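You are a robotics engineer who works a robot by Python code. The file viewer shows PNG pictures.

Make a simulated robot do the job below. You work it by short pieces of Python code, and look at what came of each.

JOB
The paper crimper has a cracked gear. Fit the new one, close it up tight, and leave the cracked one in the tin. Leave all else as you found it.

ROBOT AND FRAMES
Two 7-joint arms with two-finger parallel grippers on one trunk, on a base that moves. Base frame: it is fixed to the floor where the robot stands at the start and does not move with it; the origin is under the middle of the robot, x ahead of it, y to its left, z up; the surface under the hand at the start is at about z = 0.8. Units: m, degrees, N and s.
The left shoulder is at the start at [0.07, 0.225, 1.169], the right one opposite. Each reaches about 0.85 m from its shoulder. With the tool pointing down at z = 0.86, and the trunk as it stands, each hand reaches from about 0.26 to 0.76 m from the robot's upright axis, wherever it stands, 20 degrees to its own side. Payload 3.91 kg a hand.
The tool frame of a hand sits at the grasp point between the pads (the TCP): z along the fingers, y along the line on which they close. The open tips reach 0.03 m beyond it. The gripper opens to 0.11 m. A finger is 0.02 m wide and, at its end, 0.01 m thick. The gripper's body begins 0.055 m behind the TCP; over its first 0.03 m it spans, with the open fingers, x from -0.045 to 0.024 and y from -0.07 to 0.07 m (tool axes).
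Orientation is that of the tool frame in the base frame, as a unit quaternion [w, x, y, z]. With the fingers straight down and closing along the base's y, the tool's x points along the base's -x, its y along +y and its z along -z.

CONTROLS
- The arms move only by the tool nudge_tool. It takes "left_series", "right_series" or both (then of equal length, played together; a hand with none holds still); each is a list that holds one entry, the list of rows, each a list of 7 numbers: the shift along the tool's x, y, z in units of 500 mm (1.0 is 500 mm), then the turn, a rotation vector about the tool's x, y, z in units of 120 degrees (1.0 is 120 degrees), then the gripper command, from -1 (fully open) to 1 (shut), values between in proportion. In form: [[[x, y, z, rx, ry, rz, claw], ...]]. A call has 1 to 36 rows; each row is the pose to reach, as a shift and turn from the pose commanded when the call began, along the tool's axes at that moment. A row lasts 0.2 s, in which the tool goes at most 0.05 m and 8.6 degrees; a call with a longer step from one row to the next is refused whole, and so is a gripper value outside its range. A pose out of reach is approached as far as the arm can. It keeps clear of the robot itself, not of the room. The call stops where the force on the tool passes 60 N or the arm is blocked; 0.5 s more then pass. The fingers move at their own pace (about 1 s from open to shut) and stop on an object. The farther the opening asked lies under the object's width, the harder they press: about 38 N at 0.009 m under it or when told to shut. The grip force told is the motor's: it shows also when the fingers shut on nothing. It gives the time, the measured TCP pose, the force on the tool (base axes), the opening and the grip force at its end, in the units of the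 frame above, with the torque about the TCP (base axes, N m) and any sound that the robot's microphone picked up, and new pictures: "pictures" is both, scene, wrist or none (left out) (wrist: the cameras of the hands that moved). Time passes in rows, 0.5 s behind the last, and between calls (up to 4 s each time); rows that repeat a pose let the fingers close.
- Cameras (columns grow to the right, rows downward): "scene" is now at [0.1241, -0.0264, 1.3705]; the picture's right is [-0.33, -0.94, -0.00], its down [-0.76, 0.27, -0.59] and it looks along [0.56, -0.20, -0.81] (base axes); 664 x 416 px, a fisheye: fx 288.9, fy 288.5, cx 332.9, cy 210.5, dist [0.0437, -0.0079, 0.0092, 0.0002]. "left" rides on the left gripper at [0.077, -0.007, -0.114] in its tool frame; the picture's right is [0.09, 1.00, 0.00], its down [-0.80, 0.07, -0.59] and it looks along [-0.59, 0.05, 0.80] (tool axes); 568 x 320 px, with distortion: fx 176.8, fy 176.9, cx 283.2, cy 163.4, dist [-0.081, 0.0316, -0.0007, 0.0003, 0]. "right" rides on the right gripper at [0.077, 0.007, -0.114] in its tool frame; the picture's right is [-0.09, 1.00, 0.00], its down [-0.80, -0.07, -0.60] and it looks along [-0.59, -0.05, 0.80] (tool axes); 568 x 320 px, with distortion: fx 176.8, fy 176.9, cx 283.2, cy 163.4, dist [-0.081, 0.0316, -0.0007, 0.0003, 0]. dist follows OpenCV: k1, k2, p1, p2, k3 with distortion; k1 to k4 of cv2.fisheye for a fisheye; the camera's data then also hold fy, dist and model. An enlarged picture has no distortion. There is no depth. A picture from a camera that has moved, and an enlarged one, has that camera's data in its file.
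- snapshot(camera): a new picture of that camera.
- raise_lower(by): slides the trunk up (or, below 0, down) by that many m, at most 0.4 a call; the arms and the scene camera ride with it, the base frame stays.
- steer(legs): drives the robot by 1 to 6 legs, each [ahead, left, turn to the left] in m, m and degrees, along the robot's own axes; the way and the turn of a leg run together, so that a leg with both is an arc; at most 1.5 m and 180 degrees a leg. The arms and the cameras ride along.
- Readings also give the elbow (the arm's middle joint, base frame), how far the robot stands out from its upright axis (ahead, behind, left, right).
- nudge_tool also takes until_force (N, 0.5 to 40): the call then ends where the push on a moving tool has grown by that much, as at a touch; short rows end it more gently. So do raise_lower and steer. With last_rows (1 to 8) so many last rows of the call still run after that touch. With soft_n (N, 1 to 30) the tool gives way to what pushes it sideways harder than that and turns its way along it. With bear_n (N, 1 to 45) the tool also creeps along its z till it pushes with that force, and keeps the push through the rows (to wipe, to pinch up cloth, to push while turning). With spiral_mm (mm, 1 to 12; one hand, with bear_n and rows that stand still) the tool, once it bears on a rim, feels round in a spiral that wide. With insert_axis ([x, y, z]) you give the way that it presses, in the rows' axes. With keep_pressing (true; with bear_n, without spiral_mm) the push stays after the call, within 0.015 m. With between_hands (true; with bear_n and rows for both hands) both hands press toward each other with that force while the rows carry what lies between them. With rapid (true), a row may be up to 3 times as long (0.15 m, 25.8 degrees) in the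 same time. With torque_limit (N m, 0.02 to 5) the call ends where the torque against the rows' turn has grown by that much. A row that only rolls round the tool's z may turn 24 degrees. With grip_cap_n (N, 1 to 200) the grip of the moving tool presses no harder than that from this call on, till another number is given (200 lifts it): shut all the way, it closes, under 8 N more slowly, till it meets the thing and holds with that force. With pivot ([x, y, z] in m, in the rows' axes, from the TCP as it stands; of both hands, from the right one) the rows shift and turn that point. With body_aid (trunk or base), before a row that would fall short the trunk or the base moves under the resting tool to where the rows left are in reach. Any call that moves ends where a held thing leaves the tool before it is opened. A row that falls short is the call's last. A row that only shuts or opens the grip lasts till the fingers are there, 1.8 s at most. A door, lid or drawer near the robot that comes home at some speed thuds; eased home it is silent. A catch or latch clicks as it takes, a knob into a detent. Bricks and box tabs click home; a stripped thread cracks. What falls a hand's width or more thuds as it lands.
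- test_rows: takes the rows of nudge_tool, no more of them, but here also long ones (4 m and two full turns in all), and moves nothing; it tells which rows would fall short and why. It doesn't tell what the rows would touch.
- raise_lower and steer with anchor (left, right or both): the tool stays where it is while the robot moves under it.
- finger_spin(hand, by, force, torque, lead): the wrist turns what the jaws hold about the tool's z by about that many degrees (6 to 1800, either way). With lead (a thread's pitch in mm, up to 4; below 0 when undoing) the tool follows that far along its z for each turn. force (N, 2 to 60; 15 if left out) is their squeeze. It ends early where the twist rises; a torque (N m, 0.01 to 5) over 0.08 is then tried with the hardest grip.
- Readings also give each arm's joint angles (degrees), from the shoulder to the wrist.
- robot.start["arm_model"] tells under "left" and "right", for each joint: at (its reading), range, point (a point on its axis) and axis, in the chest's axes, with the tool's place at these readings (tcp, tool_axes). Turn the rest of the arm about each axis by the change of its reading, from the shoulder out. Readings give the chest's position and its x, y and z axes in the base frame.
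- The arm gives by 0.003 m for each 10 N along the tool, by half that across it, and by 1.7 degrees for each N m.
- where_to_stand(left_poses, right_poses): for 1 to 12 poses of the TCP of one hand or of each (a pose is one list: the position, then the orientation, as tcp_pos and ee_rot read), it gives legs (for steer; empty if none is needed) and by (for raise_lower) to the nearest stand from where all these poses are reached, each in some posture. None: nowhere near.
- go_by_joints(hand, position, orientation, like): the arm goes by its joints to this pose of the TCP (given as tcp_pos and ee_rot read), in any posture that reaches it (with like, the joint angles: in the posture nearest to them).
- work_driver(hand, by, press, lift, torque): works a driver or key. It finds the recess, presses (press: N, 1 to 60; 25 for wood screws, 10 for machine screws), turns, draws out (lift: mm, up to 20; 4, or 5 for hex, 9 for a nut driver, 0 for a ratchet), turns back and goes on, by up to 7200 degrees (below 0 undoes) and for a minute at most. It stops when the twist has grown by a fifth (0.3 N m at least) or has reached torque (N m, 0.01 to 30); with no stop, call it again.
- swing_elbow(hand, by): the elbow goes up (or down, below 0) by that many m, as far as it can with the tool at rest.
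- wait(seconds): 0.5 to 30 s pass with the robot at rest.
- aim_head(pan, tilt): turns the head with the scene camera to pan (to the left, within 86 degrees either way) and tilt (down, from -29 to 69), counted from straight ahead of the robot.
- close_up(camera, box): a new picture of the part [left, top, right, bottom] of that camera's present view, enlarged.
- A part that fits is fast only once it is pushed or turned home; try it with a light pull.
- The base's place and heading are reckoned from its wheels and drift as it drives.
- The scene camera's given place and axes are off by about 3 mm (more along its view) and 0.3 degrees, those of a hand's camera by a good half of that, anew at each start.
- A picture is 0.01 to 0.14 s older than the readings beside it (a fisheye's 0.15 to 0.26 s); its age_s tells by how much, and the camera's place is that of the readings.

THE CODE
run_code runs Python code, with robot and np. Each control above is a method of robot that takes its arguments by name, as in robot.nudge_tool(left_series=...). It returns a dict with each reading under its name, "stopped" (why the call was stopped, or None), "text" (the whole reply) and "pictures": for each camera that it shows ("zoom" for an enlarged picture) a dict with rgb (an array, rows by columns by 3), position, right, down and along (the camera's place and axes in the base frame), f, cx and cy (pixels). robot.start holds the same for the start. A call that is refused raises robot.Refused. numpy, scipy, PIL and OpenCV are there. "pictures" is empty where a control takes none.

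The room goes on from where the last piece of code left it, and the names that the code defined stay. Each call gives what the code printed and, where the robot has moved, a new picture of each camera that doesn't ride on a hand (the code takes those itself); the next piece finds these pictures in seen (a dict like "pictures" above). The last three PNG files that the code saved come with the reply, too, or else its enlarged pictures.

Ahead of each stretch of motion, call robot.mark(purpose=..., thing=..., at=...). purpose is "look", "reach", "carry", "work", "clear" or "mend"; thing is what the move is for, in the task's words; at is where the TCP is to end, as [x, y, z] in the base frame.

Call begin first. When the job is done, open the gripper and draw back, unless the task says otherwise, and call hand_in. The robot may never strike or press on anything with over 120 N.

Request:
begin()

```text
The code runs in /workdir/runs/start0.
clock: 0.0
left_tcp_pos: [0.4833, 0.0425, 1.0522]
left_ee_rot: [0.0, 0.0, 1.0, 0.001]
left_contact_force: [0.7, 0.7, 1.1]
left_ft_torque: [0.0, 0.0, 0.04]
left_grip_width: 0.11
left_grip_force: 0.2
left_joint angles: [123.0, 16.0, -106.3, 90.2, -83.7, 31.5, 161.3]
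left_elbow: [0.32, 0.289, 1.3254]
right_tcp_pos: [0.3514, -0.3721, 1.0595]
right_ee_rot: [-0.001, 0.0, 1.0, 0.001]
right_contact_force: [-0.7, -0.1, 0.8]
right_ft_torque: [0.02, -0.03, 0.01]
right_grip_width: 0.1101
right_grip_force: 0.0
right_joint angles: [4.5, 120.8, 10.7, 123.5, -84.0, 33.7, 127.0]
right_elbow: [0.0781, -0.4814, 1.3283]
trunk travel left (down, up): [-0.664, 0.276]
robot x, y, heading: [-0.0018, -0.0011, 0.2]
stands out: [0.532, 0.265, 0.357, 0.564]
chest position: [0.0037, -0.0023, 1.1695]
chest axes: [[1.0, 0.0, -0.0035], [0.0, 1.0, 0.0015], [0.0035, -0.0015, 1.0]]
head pan, tilt: [-19.4, 53.6]
at 0 s; pictures: scene
```

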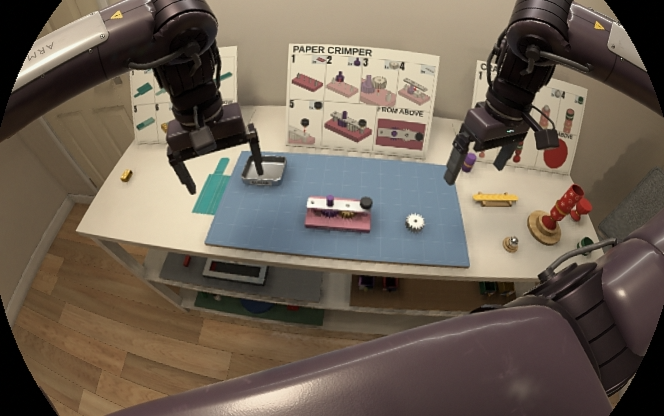

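```python
from PIL import Image
import cv2
print(robot.start.keys())
def save(p,name,scale=1):
    im=Image.fromarray(p['rgb'])
    if scale!=1: im=im.resize((int(im.width*scale),int(im.height*scale)),Image.LANCZOS)
    im.save(name)
z1=robot.close_up(camera='scene',box=[280,35,445,165]); print(z1['text']); p=z1['pictures']['zoom']; print({k:v for k,v in p.items() if k!='rgb'},p['rgb'].shape)
save(p,'a.png')
z2=robot.close_up(camera='scene',box=[290,180,390,245]); save(z2['pictures']['zoom'],'b.png')
z3=robot.close_up(camera='scene',box=[220,140,480,280]); save(z3['pictures']['zoom'],'c.png')
print(robot.start['arm_model'])
```

```text
dict_keys(['stopped', 'text', 'clock', 'left_tcp_pos', 'left_ee_rot', 'left_contact_force', 'left_ft_torque', 'left_grip_width', 'left_grip_force', 'left_joint angles', 'left_elbow', 'right_tcp_pos', 'right_ee_rot', 'right_contact_force', 'right_ft_torque', 'right_grip_width', 'right_grip_force', 'right_joint angles', 'right_elbow', 'trunk travel left (down, up)', 'robot x, y, heading', 'stands out', 'chest position', 'chest axes', 'head pan, tilt', 'pictures', 'arm_model'])
3.45 times; it has an f, cx and cy of its own
{'position': array([ 0.1241, -0.0264,  1.3705]), 'right': array([-3.315e-01, -9.435e-01, -2.000e-04]), 'down': array([-0.7617,  0.2678, -0.59  ]), 'along': array([ 0.5567, -0.1954, -0.8074]), 'f': 995.4, 'cx': 206.7, 'cy': 769.5, 'age_s': 0.233} (664, 664, 3)
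{'left': {'at': [123.03, 16.03, -106.31, 90.15, -83.69, 31.46, 161.3], 'range': [[-66.0, 170.0], [-23.0, 147.0], [-147.0, 147.0], [2.0, 144.0], [-84.0, 84.0], [-115.0, 115.0], [-172.0, 172.0]], 'point': [[0.0659, 0.1567, 0.0002], [0.0659, 0.2267, 0.0001], [0.1383, 0.2517, 0.0475], [0.3146, 0.2914, 0.1562], [0.4372, 0.0337, 0.1412], [0.4746, 0.0461, 0.0774], [0.4749, 0.046, 0.0224]], 'axis': [[0.0, -1.0, 0.0015], [-0.548, 0.0012, 0.8365], [-0.8039, -0.2769, -0.5263], [0.4611, 0.2687, -0.8457], [-0.8049, -0.2745, -0.5261], [-0.3205, 0.9472, -0.0037], [-0.0058, 0.0019, 1.0]], 'slides': [False, False, False, False, False, False, False], 'tcp': [0.4757, 0.0458, -0.1126], 'tool_axes': [[-1.0, 0.0, -0.0058], [0.0, 1.0, -0.0019], [0.0058, -0.0019, -1.0]]}, 'right': {'at': [4.53, 120.81, 10.67, 123.48, -84.03, 33.68, 127.04], 'range': [[-66.0, 170.0], [-23.0, 147.0], [-147.0, 147.0], [2.0, 144.0], [-84.0, 84.0], [-115.0, 115.0], [-172.0, 172.0]], 'point': [[0.0659, -0.1533, 0.0007], [0.0659, -0.2233, 0.0008], [0.0621, -0.3005, 0.0468], [0.0726, -0.4788, 0.1591], [0.3189, -0.3345, 0.1467], [0.3443, -0.3678, 0.0845], [0.3446, -0.3679, 0.0295]], 'axis': [[0.0, -1.0, 0.0015], [-0.9966, -0.0001, -0.0825], [-0.0422, -0.8581, 0.5117], [-0.2542, 0.5046, 0.8251], [0.4978, -0.6632, 0.5589], [0.7983, 0.6023, 0.0036], [0.006, -0.002, -1.0]], 'slides': [False, False, False, False, False, False, False], 'tcp': [0.3454, -0.3682, -0.1055], 'tool_axes': [[-1.0, 0.0001, -0.006], [0.0001, 1.0, -0.002], [0.006, -0.002, -1.0]]}}
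at 0 s; pictures: a.png, b.png, c.png
```

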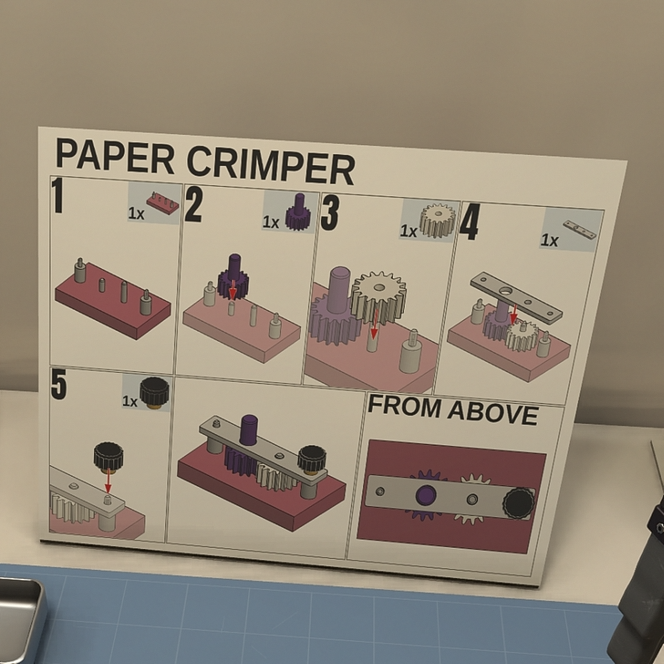

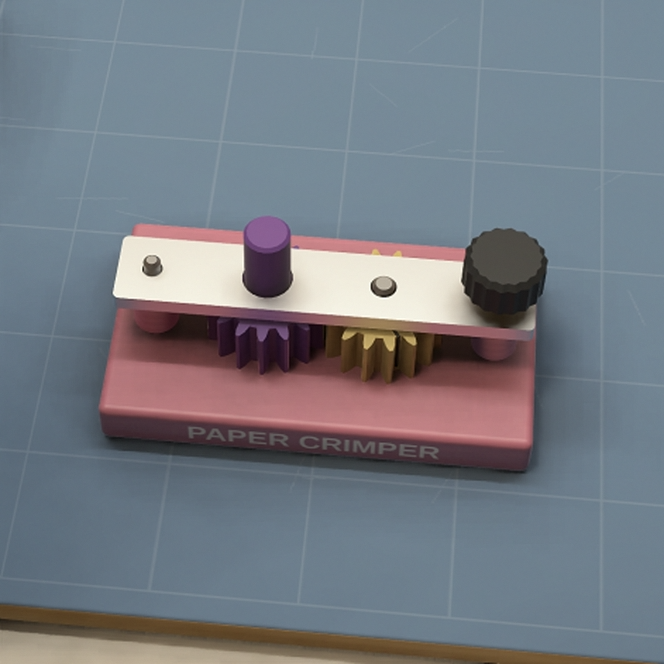

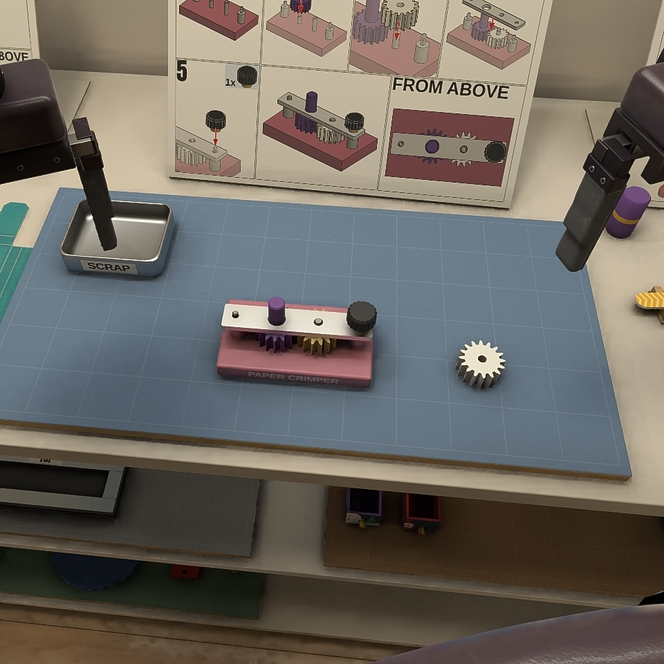

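```python
sl=robot.snapshot(camera='left'); sr=robot.snapshot(camera='right')
print({k:v for k,v in sl['pictures']['left'].items() if k!='rgb'})
print({k:v for k,v in sr['pictures']['right'].items() if k!='rgb'})
save(sl['pictures']['left'],'a.png',2); save(sr['pictures']['right'],'b.png',2)
z4=robot.close_up(camera='scene',box=[283,92,375,152]); save(z4['pictures']['zoom'],'c.png',1.5)
print({k:v for k,v in z2['pictures']['zoom'].items() if k!='rgb'})
```

```text
{'position': array([0.4068, 0.0359, 1.167 ]), 'right': array([-8.760e-02,  9.961e-01,  2.000e-04]), 'down': array([0.8019, 0.0705, 0.5933]), 'along': array([ 0.591 ,  0.0522, -0.805 ]), 'f': 176.8, 'cx': 283.2, 'cy': 163.4, 'fy': 176.9, 'dist': array([-0.081 ,  0.0316, -0.0007,  0.0003,  0.    ]), 'model': 'radial', 'age_s': 0.032}
{'position': array([ 0.2766, -0.3632,  1.1729]), 'right': array([0.0889, 0.996 , 0.    ]), 'down': array([ 0.8025, -0.0716,  0.5923]), 'along': array([ 0.5899, -0.0527, -0.8057]), 'f': 176.8, 'cx': 283.2, 'cy': 163.4, 'fy': 176.9, 'dist': array([-0.081 ,  0.0316, -0.0007,  0.0003,  0.    ]), 'model': 'radial', 'age_s': 0.052}
{'position': array([ 0.1241, -0.0264,  1.3705]), 'right': array([-3.315e-01, -9.435e-01, -2.000e-04]), 'down': array([-0.7617,  0.2678, -0.59  ]), 'along': array([ 0.5567, -0.1954, -0.8074]), 'f': 1893.3, 'cx': 284.1, 'cy': 318.3, 'age_s': 0.233}
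at 0 s; pictures: a.png, b.png, c.png
```

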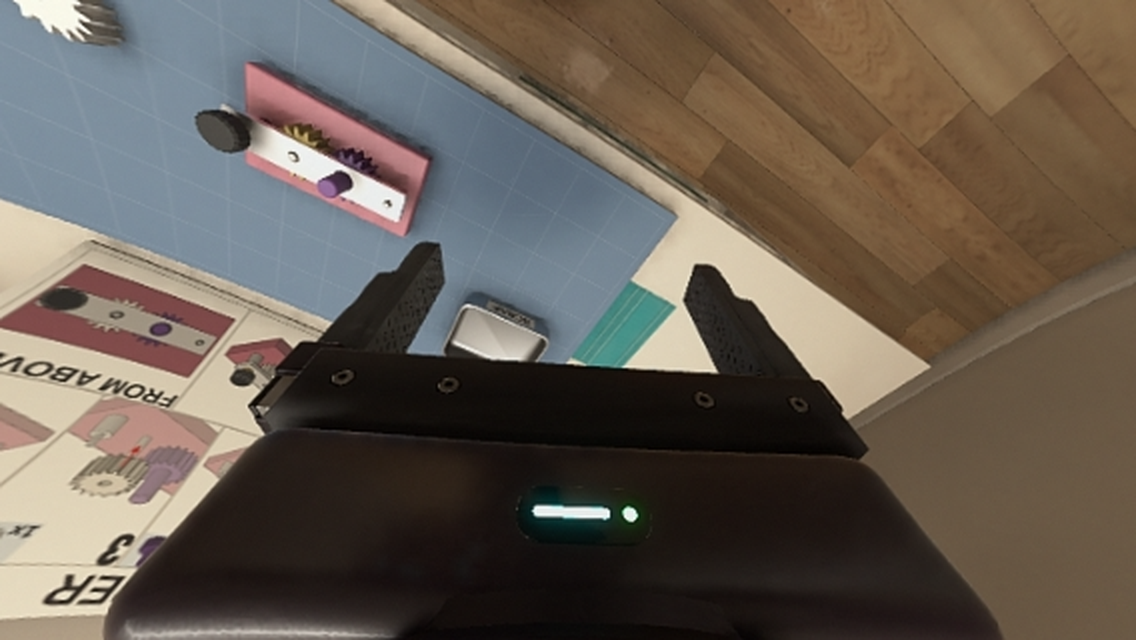

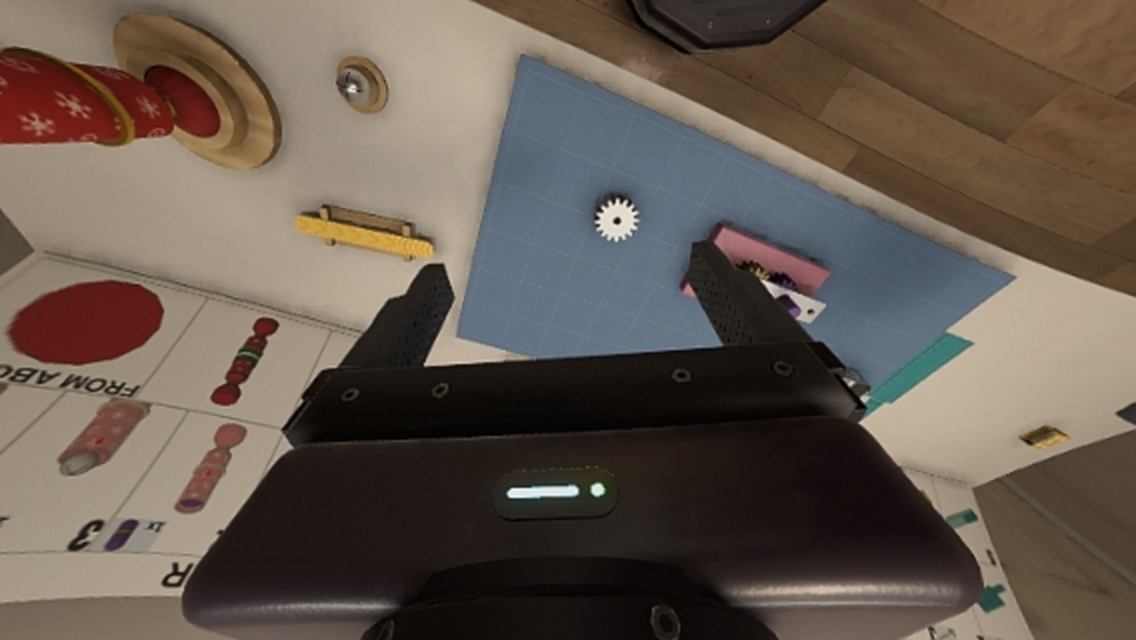

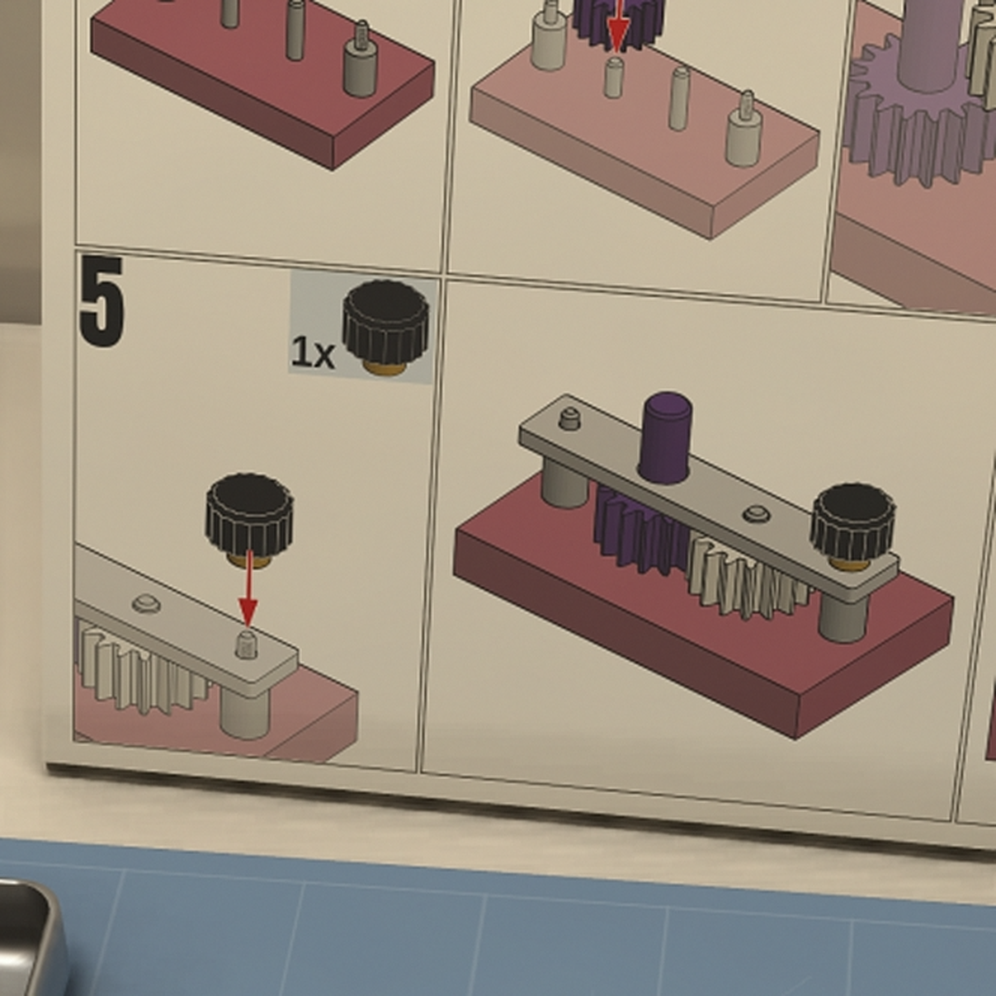

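```python
def cu(cam,box,name=None,scale=1):
    p=robot.close_up(camera=cam,box=[int(round(b)) for b in box])['pictures']['zoom']
    if name: save(p,name,scale)
    return p
S_cr=z2['pictures']['zoom']; S_all=z3['pictures']['zoom']
L_cr=cu('left',[90,15,225,130],'a.png',2)
R_cr=cu('right',[285,80,425,180],'b.png',2)
S_g=cu('scene',[375,185,465,265],'c.png',1)
for p in (L_cr,R_cr,S_g): print({k:v for k,v in p.items() if k!='rgb'},p['rgb'].shape)
```

```text
{'position': array([0.4068, 0.0359, 1.167 ]), 'right': array([-8.760e-02,  9.961e-01,  2.000e-04]), 'down': array([0.8019, 0.0705, 0.5933]), 'along': array([ 0.591 ,  0.0522, -0.805 ]), 'f': 460.9, 'cx': 626.4, 'cy': 406.8, 'age_s': 0.032} (319, 568, 3)
{'position': array([ 0.2766, -0.3632,  1.1729]), 'right': array([0.0889, 0.996 , 0.    ]), 'down': array([ 0.8025, -0.0716,  0.5923]), 'along': array([ 0.5899, -0.0527, -0.8057]), 'f': 538.6, 'cx': 54.5, 'cy': 266.0, 'age_s': 0.052} (319, 568, 3)
{'position': array([ 0.1241, -0.0264,  1.3705]), 'right': array([-3.315e-01, -9.435e-01, -2.000e-04]), 'down': array([-0.7617,  0.2678, -0.59  ]), 'along': array([ 0.5567, -0.1954, -0.8074]), 'f': 1917.7, 'cx': -281.2, 'cy': 226.9, 'age_s': 0.233} (664, 664, 3)
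at 0 s; pictures: a.png, b.png, c.png
```

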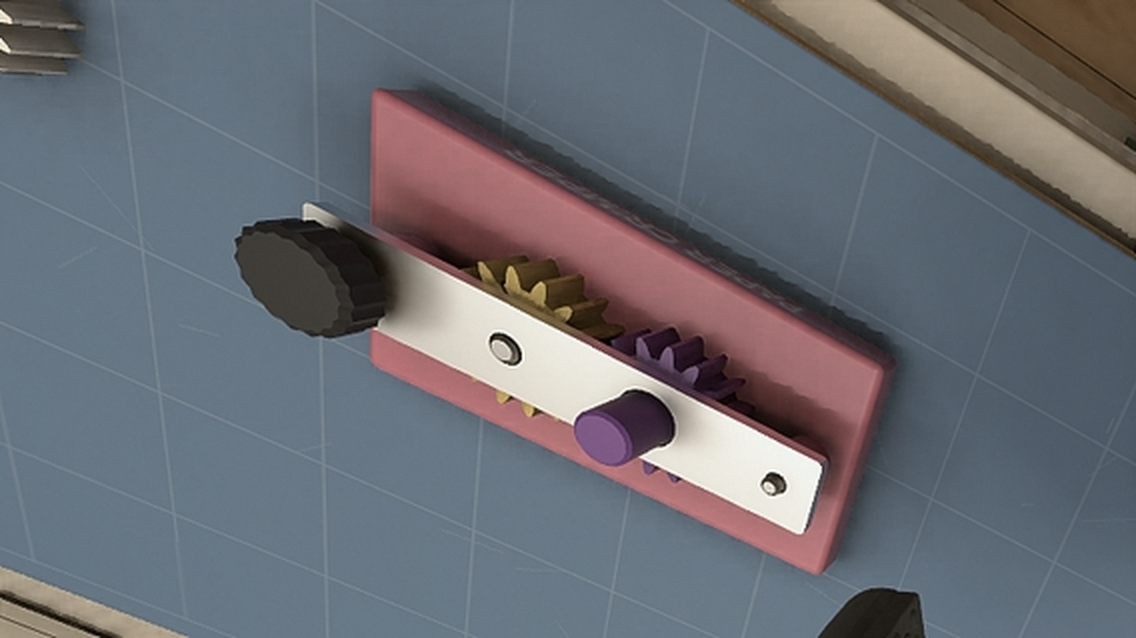

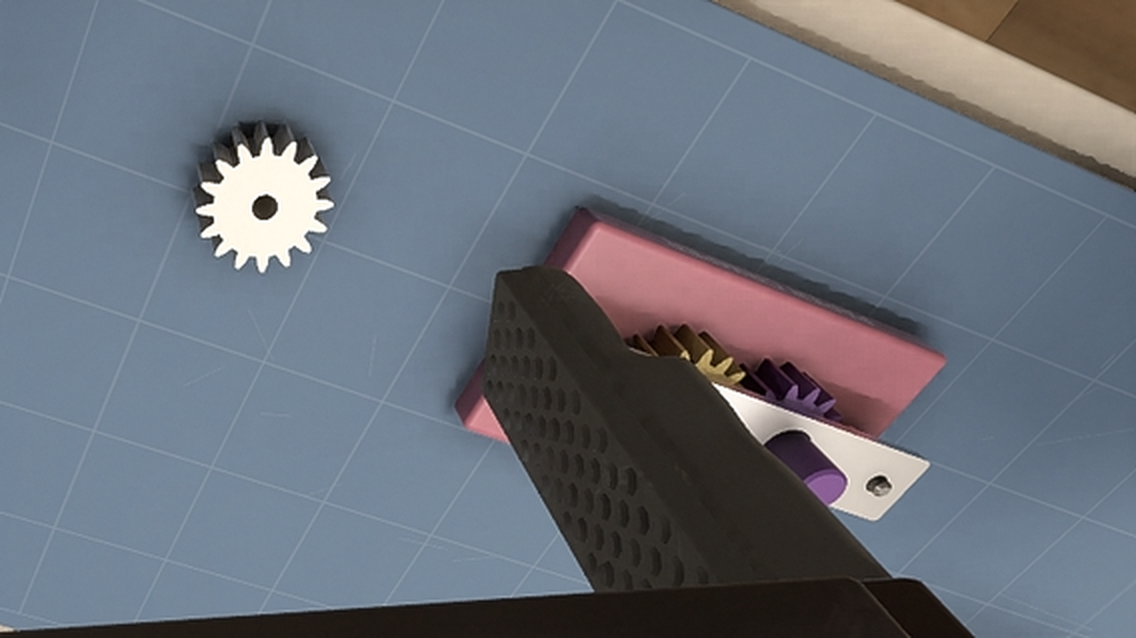

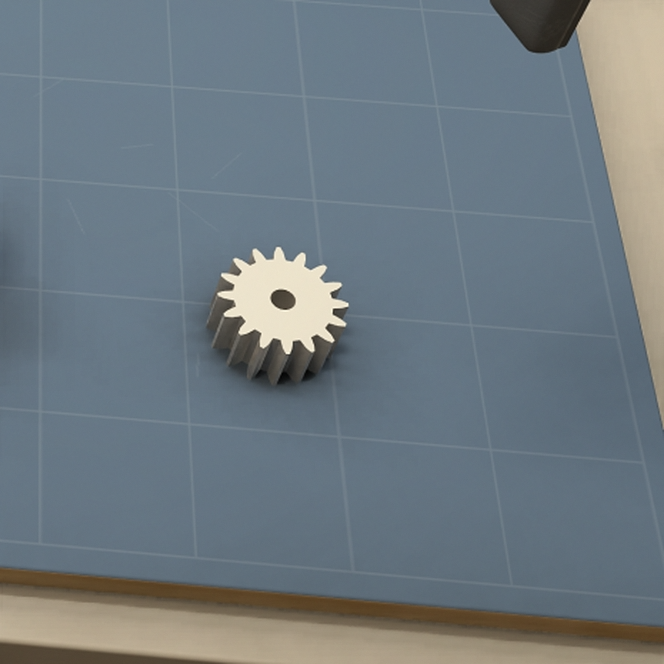

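```python
np.set_printoptions(precision=4,suppress=True)
def ray(p,u,v):
    d=p['along']+p['right']*(u-p['cx'])/p['f']+p['down']*(v-p['cy'])/p['f']
    return np.array(p['position']),d/np.linalg.norm(d)
def proj(p,X):
    d=np.asarray(X)-p['position']; z=d@p['along']
    return np.stack([p['cx']+p['f']*(d@p['right'])/z,p['cy']+p['f']*(d@p['down'])/z],-1)
def onz(p,u,v,z):
    o,d=ray(p,u,v); return o+d*(z-o[2])/d[2]
def tri(obs):
    A=np.zeros((3,3));b=np.zeros(3);rs=[]
    for p,u,v in obs:
        o,d=ray(p,u,v);M=np.eye(3)-np.outer(d,d);A+=M;b+=M@o;rs.append((o,M))
    X=np.linalg.solve(A,b)
    return X,[round(float(np.linalg.norm(M@(X-o)))*1000,2) for o,M in rs]
h=lambda u,v:(u/2-.25,v/2-.25)
pts={
'pinL':[(S_cr,151.5,259.5),(L_cr,*h(769,488)),(R_cr,*h(883,489))],
'purple':[(S_cr,267,234),(L_cr,*h(602,437))],
'axle':[(S_cr,384,283),(L_cr,*h(502,350))],
'nut':[(S_cr,505,260),(L_cr,*h(288,283))],
'gear':[(S_g,283,299),(R_cr,*h(265,207))],
'plateFL':[(S_cr,112,297),(L_cr,*h(824,460)),(R_cr,*h(931,462))],
'plateBL':[(S_cr,122,235),(L_cr,*h(804,534)),(R_cr,*h(877,521))],
'baseFL':[(S_cr,100,407),(L_cr,*h(886,366)),(R_cr,*h(946,358))],
'baseFR':[(S_cr,532,440),(L_cr,*h(374,91)),(R_cr,*h(597,222))],
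'grid1':[(S_g,41,179),(L_cr,*h(142,248)),(R_cr,*h(330,221))],
}
for k,o in pts.items(): print(k,*tri(o))
for z in (0.8,0.805):
  print([onz(S_g,u,v,z) for u,v in [(41,179),(177,189),(315,201),(454,211),(40,290),(40,411),(189,424),(339,437),(490,449)]])
  print([onz(R_cr,*h(u,v),z) for u,v in [(393,100),(528,154),(254,46),(51,142),(143,319),(748,58)]])
  print([onz(L_cr,*h(u,v),z) for u,v in [(142,248),(122,78),(160,385),(324,448),(707,30),(876,136)]])
```

```text
pinL [ 0.5119 -0.1138  0.8619] [1.58, 1.25, 2.05]
purple [ 0.496  -0.1507  0.8804] [0.53, 0.53]
axle [ 0.4794 -0.1868  0.8585] [0.5, 0.5]
nut [ 0.4617 -0.2222  0.8793] [0.63, 0.63]
gear [ 0.4005 -0.3245  0.8363] [0.74, 0.74]
plateFL [ 0.5041 -0.0971  0.8572] [1.97, 1.25, 1.07]
plateBL [ 0.5287 -0.1078  0.8576] [1.77, 1.08, 1.56]
baseFL [ 0.4803 -0.0834  0.8288] [3.01, 1.97, 1.61]
baseFR [ 0.4182 -0.2171  0.8315] [2.18, 1.19, 2.08]
grid1 [ 0.4504 -0.2882  0.8318] [30.88, 18.1, 41.51]
[array([ 0.4984, -0.2859,  0.8   ]), array([ 0.4772, -0.3319,  0.8   ]), array([ 0.4551, -0.3777,  0.8   ]), array([ 0.434, -0.424,  0.8  ]), array([ 0.4526, -0.2642,  0.8   ]), array([ 0.4067, -0.2428,  0.8   ]), array([ 0.3851, -0.2888,  0.8   ]), array([ 0.3636, -0.3346,  0.8   ]), array([ 0.3424, -0.3806,  0.8   ])]
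[array([ 0.3806, -0.2781,  0.8   ]), array([ 0.4026, -0.231 ,  0.8   ]), array([ 0.3598, -0.3239,  0.8   ]), array([ 0.3841, -0.3927,  0.8   ]), array([ 0.4518, -0.3662,  0.8   ]), array([ 0.3777, -0.1642,  0.8   ])]
[array([ 0.4709, -0.3381,  0.8   ]), array([ 0.4235, -0.3161,  0.8   ]), array([ 0.5159, -0.3585,  0.8   ]), array([ 0.534 , -0.3097,  0.8   ]), array([ 0.3958, -0.1317,  0.8   ]), array([ 0.4177, -0.0845,  0.8   ])]
[array([ 0.4951, -0.2837,  0.805 ]), array([ 0.4741, -0.3292,  0.805 ]), array([ 0.4522, -0.3746,  0.805 ]), array([ 0.4313, -0.4205,  0.805 ]), array([ 0.4497, -0.2621,  0.805 ]), array([ 0.4042, -0.2409,  0.805 ]), array([ 0.3828, -0.2865,  0.805 ]), array([ 0.3615, -0.3319,  0.805 ]), array([ 0.3405, -0.3775,  0.805 ])]
[array([ 0.3792, -0.2792,  0.805 ]), array([ 0.4009, -0.2328,  0.805 ]), array([ 0.3587, -0.3244,  0.805 ]), array([ 0.3827, -0.3923,  0.805 ]), array([ 0.4494, -0.3662,  0.805 ]), array([ 0.3763, -0.1669,  0.805 ])]
[array([ 0.47 , -0.333,  0.805]), array([ 0.4233, -0.3113,  0.805 ]), array([ 0.5145, -0.3531,  0.805 ]), array([ 0.5323, -0.3049,  0.805 ]), array([ 0.396 , -0.1294,  0.805 ]), array([ 0.4176, -0.0829,  0.805 ])]
at 0 s; pictures: none, as the robot has not moved
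```

```python
from scipy.spatial.transform import Rotation as Rot, Slerp
from scipy.optimize import least_squares
def q2R(q): return Rot.from_quat([q[1],q[2],q[3],q[0]]).as_matrix()
def R2q(R):
    q=Rot.from_matrix(R).as_quat(); return [float(q[3]),float(q[0]),float(q[1]),float(q[2])]
ST=robot.start
AM=ST['arm_model']
def fk(hand,q,st=None,full=False):
    st=st or ST
    m=AM[hand]; R=np.eye(3); t=np.zeros(3); P=[]
    for i in range(7):
        a=np.array(m['axis'][i]);a/=np.linalg.norm(a);p=np.array(m['point'][i])
        P.append(R@p+t)
        Ri=Rot.from_rotvec(a*np.radians(q[i]-m['at'][i])).as_matrix()
        t=R@(p-Ri@p)+t; R=R@Ri
    C=np.array(st['chest axes']).T; c=np.array(st['chest position'])
    X=C@(R@np.array(m['tcp'])+t)+c; Rt=C@R@np.array(m['tool_axes']).T
    if full: return X,Rt,[C@p+c for p in P]
    return X,Rt
for hd in('left','right'): print(fk(hd,ST[hd+'_joint angles']),ST[hd+'_tcp_pos'],ST[hd+'_ee_rot'])
def ik(hand,X,R,q0,st=None):
    rg=np.array(AM[hand]['range']); q0=np.clip(q0,rg[:,0]+1.01,rg[:,1]-1.01)
    def f(q):
        x,r=fk(hand,q,st); return np.r_[(x-X)*1000,Rot.from_matrix(r@R.T).as_rotvec()*300,(q-q0)*0.01]
    s=least_squares(f,q0,bounds=(rg[:,0]+1,rg[:,1]-1)); return s.x,np.linalg.norm(s.fun[:6])
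pinL=np.array([0.5119,-0.1138,0.857]); nut=np.array([0.4617,-0.2222,0.879])
U=nut-pinL;U[2]=0;print(np.linalg.norm(U));U/=np.linalg.norm(U);EZ=np.array([0,0,1.]);V=np.cross(EZ,U);print(U,V)
def Rdown(yaw): return Rot.from_euler('z',yaw,degrees=True).as_matrix()@np.diag([-1.,1,-1])
def Rtilt(th,up=True):
    t=np.radians(th); z=np.sin(t)*U-np.cos(t)*EZ; x=np.cos(t)*U+np.sin(t)*EZ
    if not up: x=-x
    return np.c_[x,np.cross(z,x),z]
def rel(P0,R0,P,R,g):
    return [float(a) for a in np.r_[R0.T@(P-P0)/0.5,np.degrees(Rot.from_matrix(R0.T@R).as_rotvec())/120,g]]
PL=np.array(ST['left_tcp_pos']);RL=q2R(ST['left_ee_rot']);PR=np.array(ST['right_tcp_pos']);RR=q2R(ST['right_ee_rot'])
for up in (True,False):
  for th in (25,35,45,55):
    R=Rtilt(th,up); X=pinL+0.003*U-0.018*R[:,2]
    q,e=ik('left',X,R,np.array(ST['left_joint angles'])); print(up,th,q.round(0),round(e,1))
    print('   ',robot.test_rows(left_series=[[rel(PL,RL,X,R,0)]])['text'])
print('tin',[onz(S_all,u,v,0.83) for u,v in [(80,201),(175,204),(160,260),(60,255)]])
print('card',[onz(S_all,u,v,0.80) for u,v in [(170,178),(512,207)]])
print('mat',[onz(S_all,u,v,0.81) for u,v in [(60,188),(630,466),(0,420)]])
```

```text
(array([0.4785, 0.0435, 1.0549]), array([[-1.    ,  0.0012,  0.0009],
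       [ 0.0012,  1.    ,  0.0001],
       [-0.0009,  0.0001, -1.    ]])) [0.4833, 0.0425, 1.0522] [0.0, 0.0, 1.0, 0.001]
(array([ 0.3487, -0.3701,  1.0621]), array([[-1.    , -0.0015,  0.0024],
       [-0.0014,  1.    ,  0.0001],
       [-0.0024,  0.0001, -1.    ]])) [0.3514, -0.3721, 1.0595] [-0.001, 0.0, 1.0, 0.001]
0.11945961660745444
[-0.4202 -0.9074  0.    ] [ 0.9074 -0.4202  0.    ]
True 25 [ 76. -21. -16.   3. -83. -54. 167.] 34.8
    left hand would fall short: row 1 (row 1: joint 5, 7 at its end (1 is at the shoulder); short by 0.184 m and 54.0 degrees; another posture of the arm reaches the last pose; with body_aid the robot looks for a place from which the rows are in reach)
True 35 [ 73. -17.  -3.   3. -83. -58. 161.] 32.1
    left hand would fall short: row 1 (row 1: joint 5, 7 at its end (1 is at the shoulder); short by 0.179 m and 56.0 degrees; another posture of the arm reaches the last pose; with body_aid the robot looks for a place from which the rows are in reach)
True 45 [ 78. -19. -81.   3. -83.  33. 171.] 36.7
    left hand would fall short: row 1 (row 1: joint 5, 7 at its end (1 is at the shoulder); short by 0.169 m and 55.0 degrees; another posture of the arm reaches the last pose; with body_aid the robot looks for a place from which the rows are in reach)
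True 55 [ 76. -18. -96.   3. -83.  57. 171.] 22.4
    left hand would fall short: row 1 (row 1: joint 5, 7 at its end (1 is at the shoulder); short by 0.151 m and 53.0 degrees; another posture of the arm reaches the last pose; with body_aid the robot looks for a place from which the rows are in reach)
False 25 [ 106.   -4. -132.   70.  -27.   42.   68.] 0.0
    every row is in reach
False 35 [ 102.    2. -129.   70.  -22.   44.   66.] 0.0
    every row is in reach
False 45 [  96.    7. -126.   68.  -17.   48.   64.] 0.0
    every row is in reach
False 55 [  90.   10. -123.   65.  -11.   53.   63.] 0.0
    every row is in reach
tin [array([0.7519, 0.0003, 0.83  ]), array([ 0.7108, -0.1016,  0.83  ]), array([ 0.632 , -0.0655,  0.83  ]), array([0.6748, 0.0345, 0.83  ])]
card [array([ 0.791 , -0.1113,  0.8   ]), array([ 0.6035, -0.4878,  0.8   ])]
mat [array([0.806 , 0.0204, 0.81  ]), array([ 0.2685, -0.4067,  0.81  ]), array([0.5034, 0.1209, 0.81  ])]
at 0 s; pictures: scene
```

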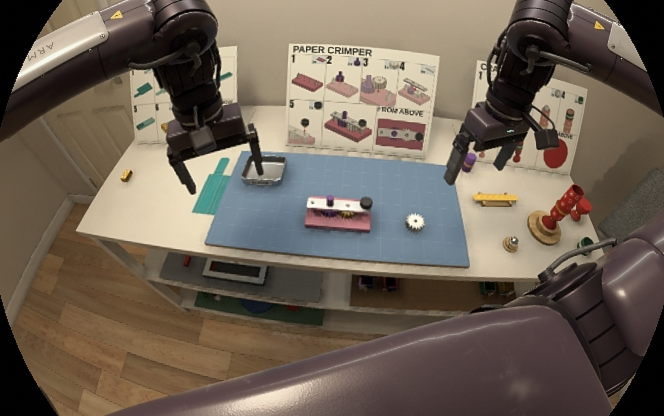

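```python
rng=np.random.default_rng(0)
for th in (35,45):
    R=Rtilt(th,True); X=pinL+0.003*U-0.018*R[:,2]
    rg=np.array(AM['left']['range']);out=[]
    for i in range(25):
        q,e=ik('left',X,R,rng.uniform(rg[:,0],rg[:,1]))
        if e<1: out.append((q.round(0),fk('left',q,full=True)[2][3].round(2)))
    print(th);[print(o) for o in out[:10]]
for name,X in [('nut',[0.4617,-0.2222,0.895]),('axle',[0.4794,-0.1868,0.866]),('new',[0.4005,-0.3245,0.846]),('tin',[0.69,-0.035,0.85]),('tinhi',[0.69,-0.035,0.92]),('tin2',[0.675,-0.045,0.85])]:
    for yaw in (65,20,-25,-70,-115):
        R=Rdown(yaw);X=np.array(X)
        q,e=ik('right',X,R,np.array(ST['right_joint angles']))
        print(name,yaw,q.round(0),round(e,1),robot.test_rows(right_series=[[rel(PR,RR,X,R,0)]])['text'][:150])
S_tin=cu('scene',[230,140,300,200],'a.png')
cu('scene',[285,50,365,105],'b.png',1.5);cu('scene',[355,55,440,110],'c.png',1.5);
```

```text
35
(array([  80.,    4.,  -87.,   56.,  -70.,   22., -152.]), array([0.37, 0.23, 1.12]))
(array([  84.,    5.,  -95.,   59.,  -64.,   28., -146.]), array([0.37, 0.23, 1.14]))
(array([  71.,    1.,  -66.,   49.,  -83.,    4., -162.]), array([0.36, 0.21, 1.08]))
(array([ 108.,   -4., -146.,   71.,    5.,   46.,  -94.]), array([0.36, 0.19, 1.25]))
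(array([ 105.,    0., -136.,   71.,  -11.,   45., -106.]), array([0.36, 0.21, 1.23]))
(array([ 108.,   -4., -146.,   71.,    5.,   46.,  -94.]), array([0.36, 0.19, 1.25]))
45
(array([  93.,    8., -120.,   67.,  -27.,   47., -124.]), array([0.37, 0.25, 1.18]))
(array([ 103.,    0., -146.,   68.,   16.,   48.,  -92.]), array([0.37, 0.21, 1.22]))
(array([  68.,    2.,  -61.,   45.,  -83.,    9., -169.]), array([0.35, 0.22, 1.06]))
nut 65 [-51. 146.  34. 110. -51.  20.  92.] 0.0 every row is in reach
nut 20 [-51. 146.  34. 110. -51.  20. 137.] 0.0 every row is in reach
nut -25 [-65. 135.  55. 106. -69.  13. 171.] 12.9 right hand would fall short: row 1 (row 1: joint 1, 7 at its end (1 is at the shoulder); short by 0.007 m and 1.0 degrees; another posture of the arm 
nut -70 [ 68.  56. -70.  86. -83.  -3. 171.] 142.9 right hand would fall short: row 1 (row 1: joint 5, 7 at its end (1 is at the shoulder); short by 0.134 m and 38.0 degrees; another posture of the arm
nut -115 [   7.   -0.   -0.  115.   -0. -114.  115.] 54.9 right hand would fall short: row 1 (row 1: joint 5, 7 at its end (1 is at the shoulder); short by 0.172 m and 79.0 degrees; another posture of the arm
axle 65 [-65. 146.  48. 103. -59.  14.  90.] 2.7 every row is in reach
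axle 20 [-65. 146.  48. 103. -59.  14. 135.] 2.7 every row is in reach
axle -25 [-65. 143.  49. 100. -60.  17. 171.] 33.9 right hand would fall short: row 1 (row 1: joint 1, 7 at its end (1 is at the shoulder); short by 0.038 m and 3.0 degrees; another posture of the arm 
axle -70 [ 44.  43. -44.  85. -83. -26. 171.] 138.2 right hand would fall short: row 1 (row 1: joint 7 at its end (1 is at the shoulder); short by 0.17 m and 40.0 degrees; another posture of the arm rea
axle -115 [  11.   -1.   -5.  108.   -0. -114.  120.] 32.8 right hand would fall short: row 1 (row 1: joint 5, 7 at its end (1 is at the shoulder); short by 0.209 m and 81.0 degrees; another posture of the arm
new 65 [-44. 132.  14. 118. -45.  11.  79.] 0.0 every row is in reach
new 20 [-45. 129.  18. 117. -49.   9. 122.] 0.0 every row is in reach
new -25 [-47. 126.  21. 117. -52.   8. 166.] 0.0 every row is in reach
new -70 [ 16.  71. -21. 106. -83. -14. 171.] 85.8 right hand would fall short: row 1 (row 1: joint 5, 7 at its end (1 is at the shoulder); short by 0.098 m and 30.0 degrees; another posture of the arm
new -115 [  -3.   -1.   17.  120.   -0. -114.   98.] 25.6 right hand would fall short: row 1 (row 1: joint 5, 7 at its end (1 is at the shoulder); short by 0.145 m and 74.0 degrees; another posture of the arm
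tin 65 [-65. 146.  51.  93. -44.  15.  88.] 197.5 right hand would fall short: row 1 (row 1: joint 1, 2 at its end (1 is at the shoulder); short by 0.243 m and 31.0 degrees; another posture of the arm
tin 20 [-65. 146.  51.  93. -44.  15. 133.] 197.5 right hand would fall short: row 1 (row 1: joint 1, 2 at its end (1 is at the shoulder); short by 0.243 m and 9.0 degrees; another posture of the arm 
tin -25 [-65. 146.  51.  92. -45.  16. 171.] 199.9 right hand would fall short: row 1 (row 1: joint 1, 2 at its end (1 is at the shoulder); short by 0.243 m and 11.0 degrees; another posture of the arm
tin -70 [-65. 146.  57.  75. -65.  30. 171.] 298.7 right hand would fall short: row 1 (row 1: joint 1, 5, 7 at its end (1 is at the shoulder); short by 0.289 m and 39.0 degrees; another posture of the 
tin -115 [ 74. -16.  -5.   7.  -1. -82. 133.] 0.5 right hand would fall short: row 1 (row 1: joint 5, 7 at its end (1 is at the shoulder); short by 0.377 m and 83.0 degrees; another posture of the arm
tinhi 65 [-65. 146.  59.  91. -52.  17.  86.] 179.6 right hand would fall short: row 1 (row 1: joint 1, 2, 5 at its end (1 is at the shoulder); short by 0.226 m and 29.0 degrees; another posture of the 
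tinhi 20 [-65. 146.  59.  91. -52.  17. 131.] 179.6 right hand would fall short: row 1 (row 1: joint 1, 2, 5 at its end (1 is at the shoulder); short by 0.226 m and 9.0 degrees; another posture of the a
tinhi -25 [-65. 146.  59.  89. -53.  18. 171.] 180.8 right hand would fall short: row 1 (row 1: joint 1, 2, 5 at its end (1 is at the shoulder); short by 0.226 m and 11.0 degrees; another posture of the 
tinhi -70 [-65. 146.  64.  72. -72.  30. 171.] 273.5 right hand would fall short: row 1 (row 1: joint 5, 7 at its end (1 is at the shoulder); short by 0.273 m and 39.0 degrees; another posture of the arm
tinhi -115 [-65. 146.  58.  53. -83.  46. 171.] 412.6 right hand would fall short: row 1 (row 1: joint 5, 7 at its end (1 is at the shoulder); short by 0.355 m and 82.0 degrees; another posture of the arm
tin2 65 [-65. 146.  51.  94. -45.  15.  88.] 183.7 right hand would fall short: row 1 (row 1: joint 1, 2 at its end (1 is at the shoulder); short by 0.226 m and 29.0 degrees; another posture of the arm
tin2 20 [-65. 146.  51.  94. -45.  15. 133.] 183.7 right hand would fall short: row 1 (row 1: joint 1, 2 at its end (1 is at the shoulder); short by 0.226 m and 9.0 degrees; another posture of the arm 
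tin2 -25 [-65. 146.  51.  92. -46.  16. 171.] 186.3 right hand would fall short: row 1 (row 1: joint 1, 2 at its end (1 is at the shoulder); short by 0.226 m and 11.0 degrees; another posture of the arm
tin2 -70 [-65. 146.  57.  75. -66.  31. 171.] 288.3 right hand would fall short: row 1 (row 1: joint 1, 5, 7 at its end (1 is at the shoulder); short by 0.282 m and 39.0 degrees; another posture of the 
tin2 -115 [ 64. -12.  -6.  26. -27. -90. 156.] 0.0 right hand would fall short: row 1 (row 1: joint 5, 7 at its end (1 is at the shoulder); short by 0.366 m and 83.0 degrees; another posture of the arm
at 0 s; pictures: scene, a.png, b.png, c.png
```

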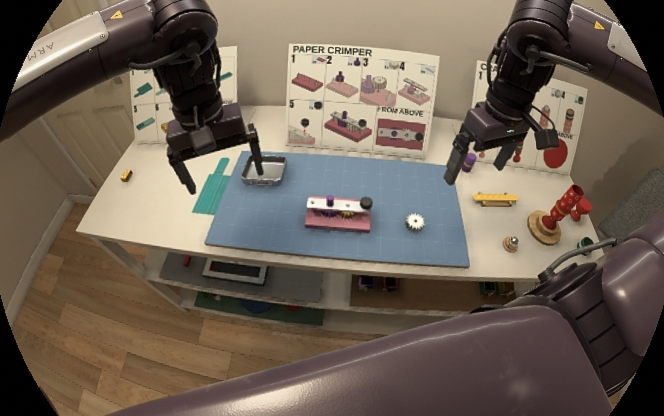

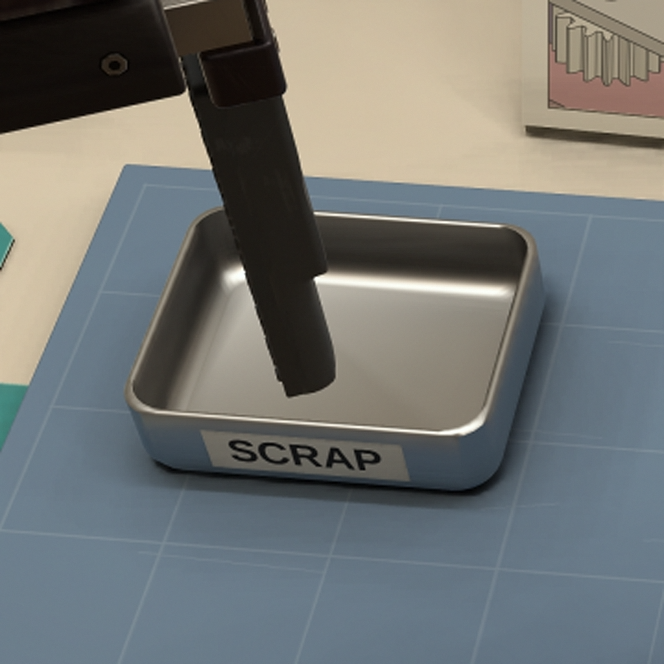

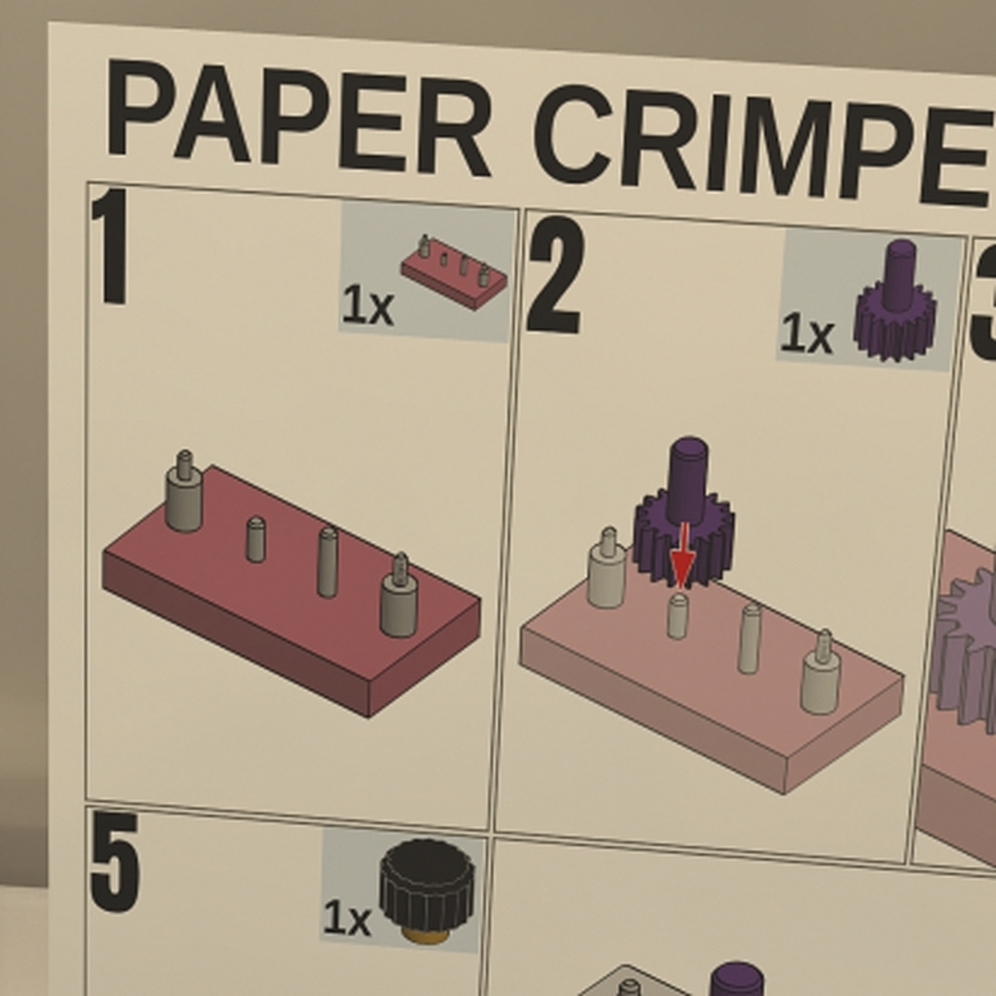

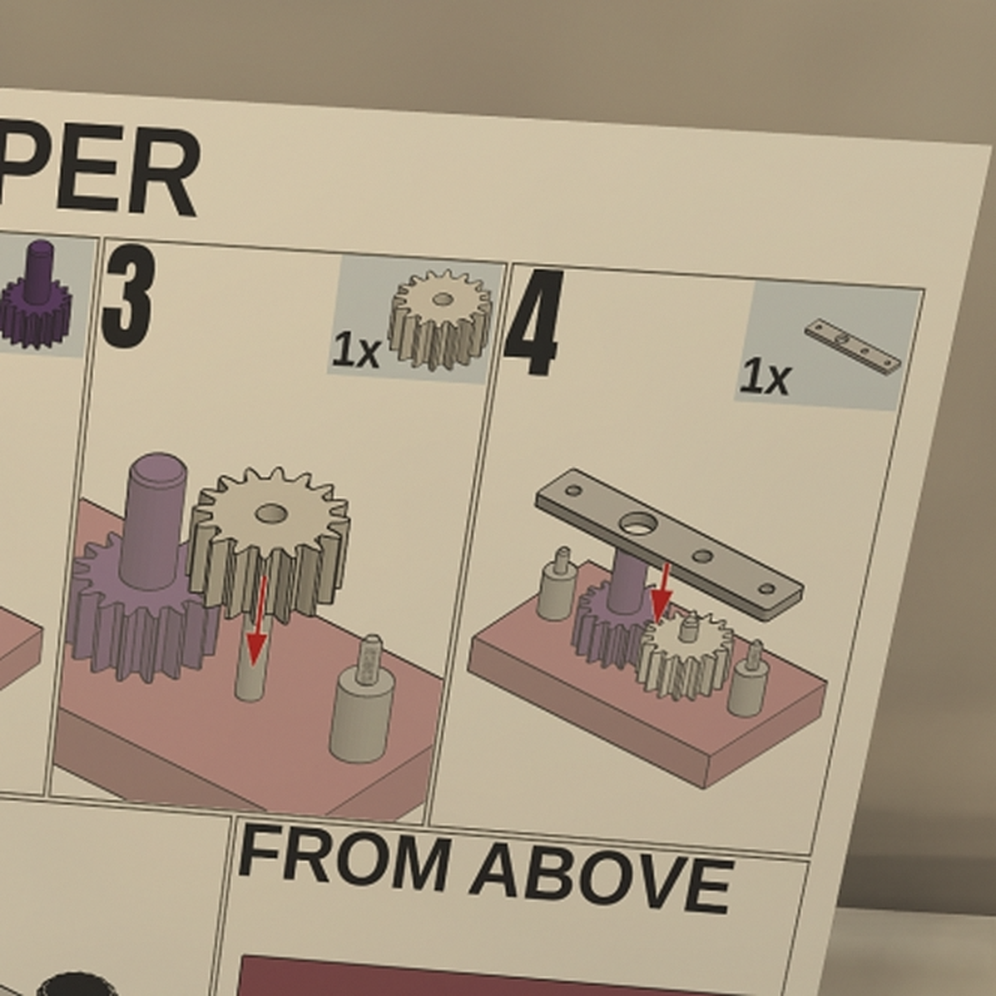

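```python
def ikfix(hand,X,R,q0,j,val,st=None):
    rg=np.array(AM[hand]['range']); q0=np.clip(q0,rg[:,0]+1.01,rg[:,1]-1.01)
    def f(q):
        x,r=fk(hand,q,st); return np.r_[(x-X)*1000,Rot.from_matrix(r@R.T).as_rotvec()*300,(q[j]-val)*1]
    s=least_squares(f,q0,bounds=(rg[:,0]+1,rg[:,1]-1)); return s.x,np.linalg.norm(s.fun)
for name,X,yaw in [('nuthi',[0.4617,-0.2222,0.98],20),('nut',[0.4617,-0.2222,0.895],65),('axle',[0.4794,-0.1868,0.866],65),('new',[0.4005,-0.3245,0.846],65),('tin',[0.69,-0.035,0.85],65),('tinhi',[0.69,-0.035,0.92],65)]:
    print(name)
    for j3 in (-70,-90,-105,-120,-135,-145):
        q,e=ikfix('right',np.array(X),Rdown(yaw),np.array([110,20,j3,90,-50,30,70.]),2,j3)
        if e<2: print('  ',q.round(0),fk('right',q,full=True)[2][3].round(2))
print(robot.where_to_stand(right_poses=[list(map(float,X))+R2q(Rdown(65)) for X in ([0.4617,-0.2222,0.895],[0.4005,-0.3245,0.846],[0.69,-0.035,0.85])])['text'])
S_r=cu('scene',[440,120,620,290],'a.png')
print([onz(S_r,u,v,0.8) for u,v in [(330,420)]])
```

```text
nuthi
   [ 124.   45. -120.  108.  -78.   21.  129.] [ 0.26 -0.43  1.29]
   [ 135.   40. -135.  110.  -67.   27.  132.] [ 0.25 -0.41  1.33]
   [ 142.   34. -145.  111.  -56.   31.  136.] [ 0.24 -0.38  1.36]
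nut
   [ 100.   49. -105.  105.  -81.    4.   81.] [ 0.28 -0.44  1.2 ]
   [ 111.   46. -120.  107.  -72.   10.   84.] [ 0.28 -0.43  1.24]
   [ 122.   40. -135.  109.  -61.   16.   88.] [ 0.28 -0.41  1.28]
   [ 129.   35. -145.  110.  -52.   20.   92.] [ 0.28 -0.39  1.32]
axle
   [  96.   41. -105.   99.  -78.    2.   82.] [ 0.31 -0.41  1.19]
   [ 107.   38. -120.  101.  -68.    9.   86.] [ 0.31 -0.4   1.23]
   [ 117.   32. -135.  103.  -56.   16.   92.] [ 0.31 -0.37  1.28]
   [ 123.   26. -145.  104.  -46.   20.   97.] [ 0.31 -0.35  1.31]
new
   [ 80.  72. -90. 113. -82.  -7.  66.] [ 0.18 -0.5   1.15]
   [  93.   71. -105.  113.  -78.   -4.   67.] [ 0.19 -0.5   1.17]
   [ 105.   69. -120.  114.  -74.   -1.   68.] [ 0.19 -0.5   1.19]
   [ 117.   66. -135.  115.  -68.    2.   70.] [ 0.2  -0.49  1.22]
   [ 125.   62. -145.  116.  -62.    4.   72.] [ 0.2  -0.49  1.24]
tin
tinhi
legs: [[0.15, 0.075, 0.0]]
by: 0.0
[array([ 0.2297, -0.7048,  0.8   ])]
at 0 s; pictures: scene, a.png
```

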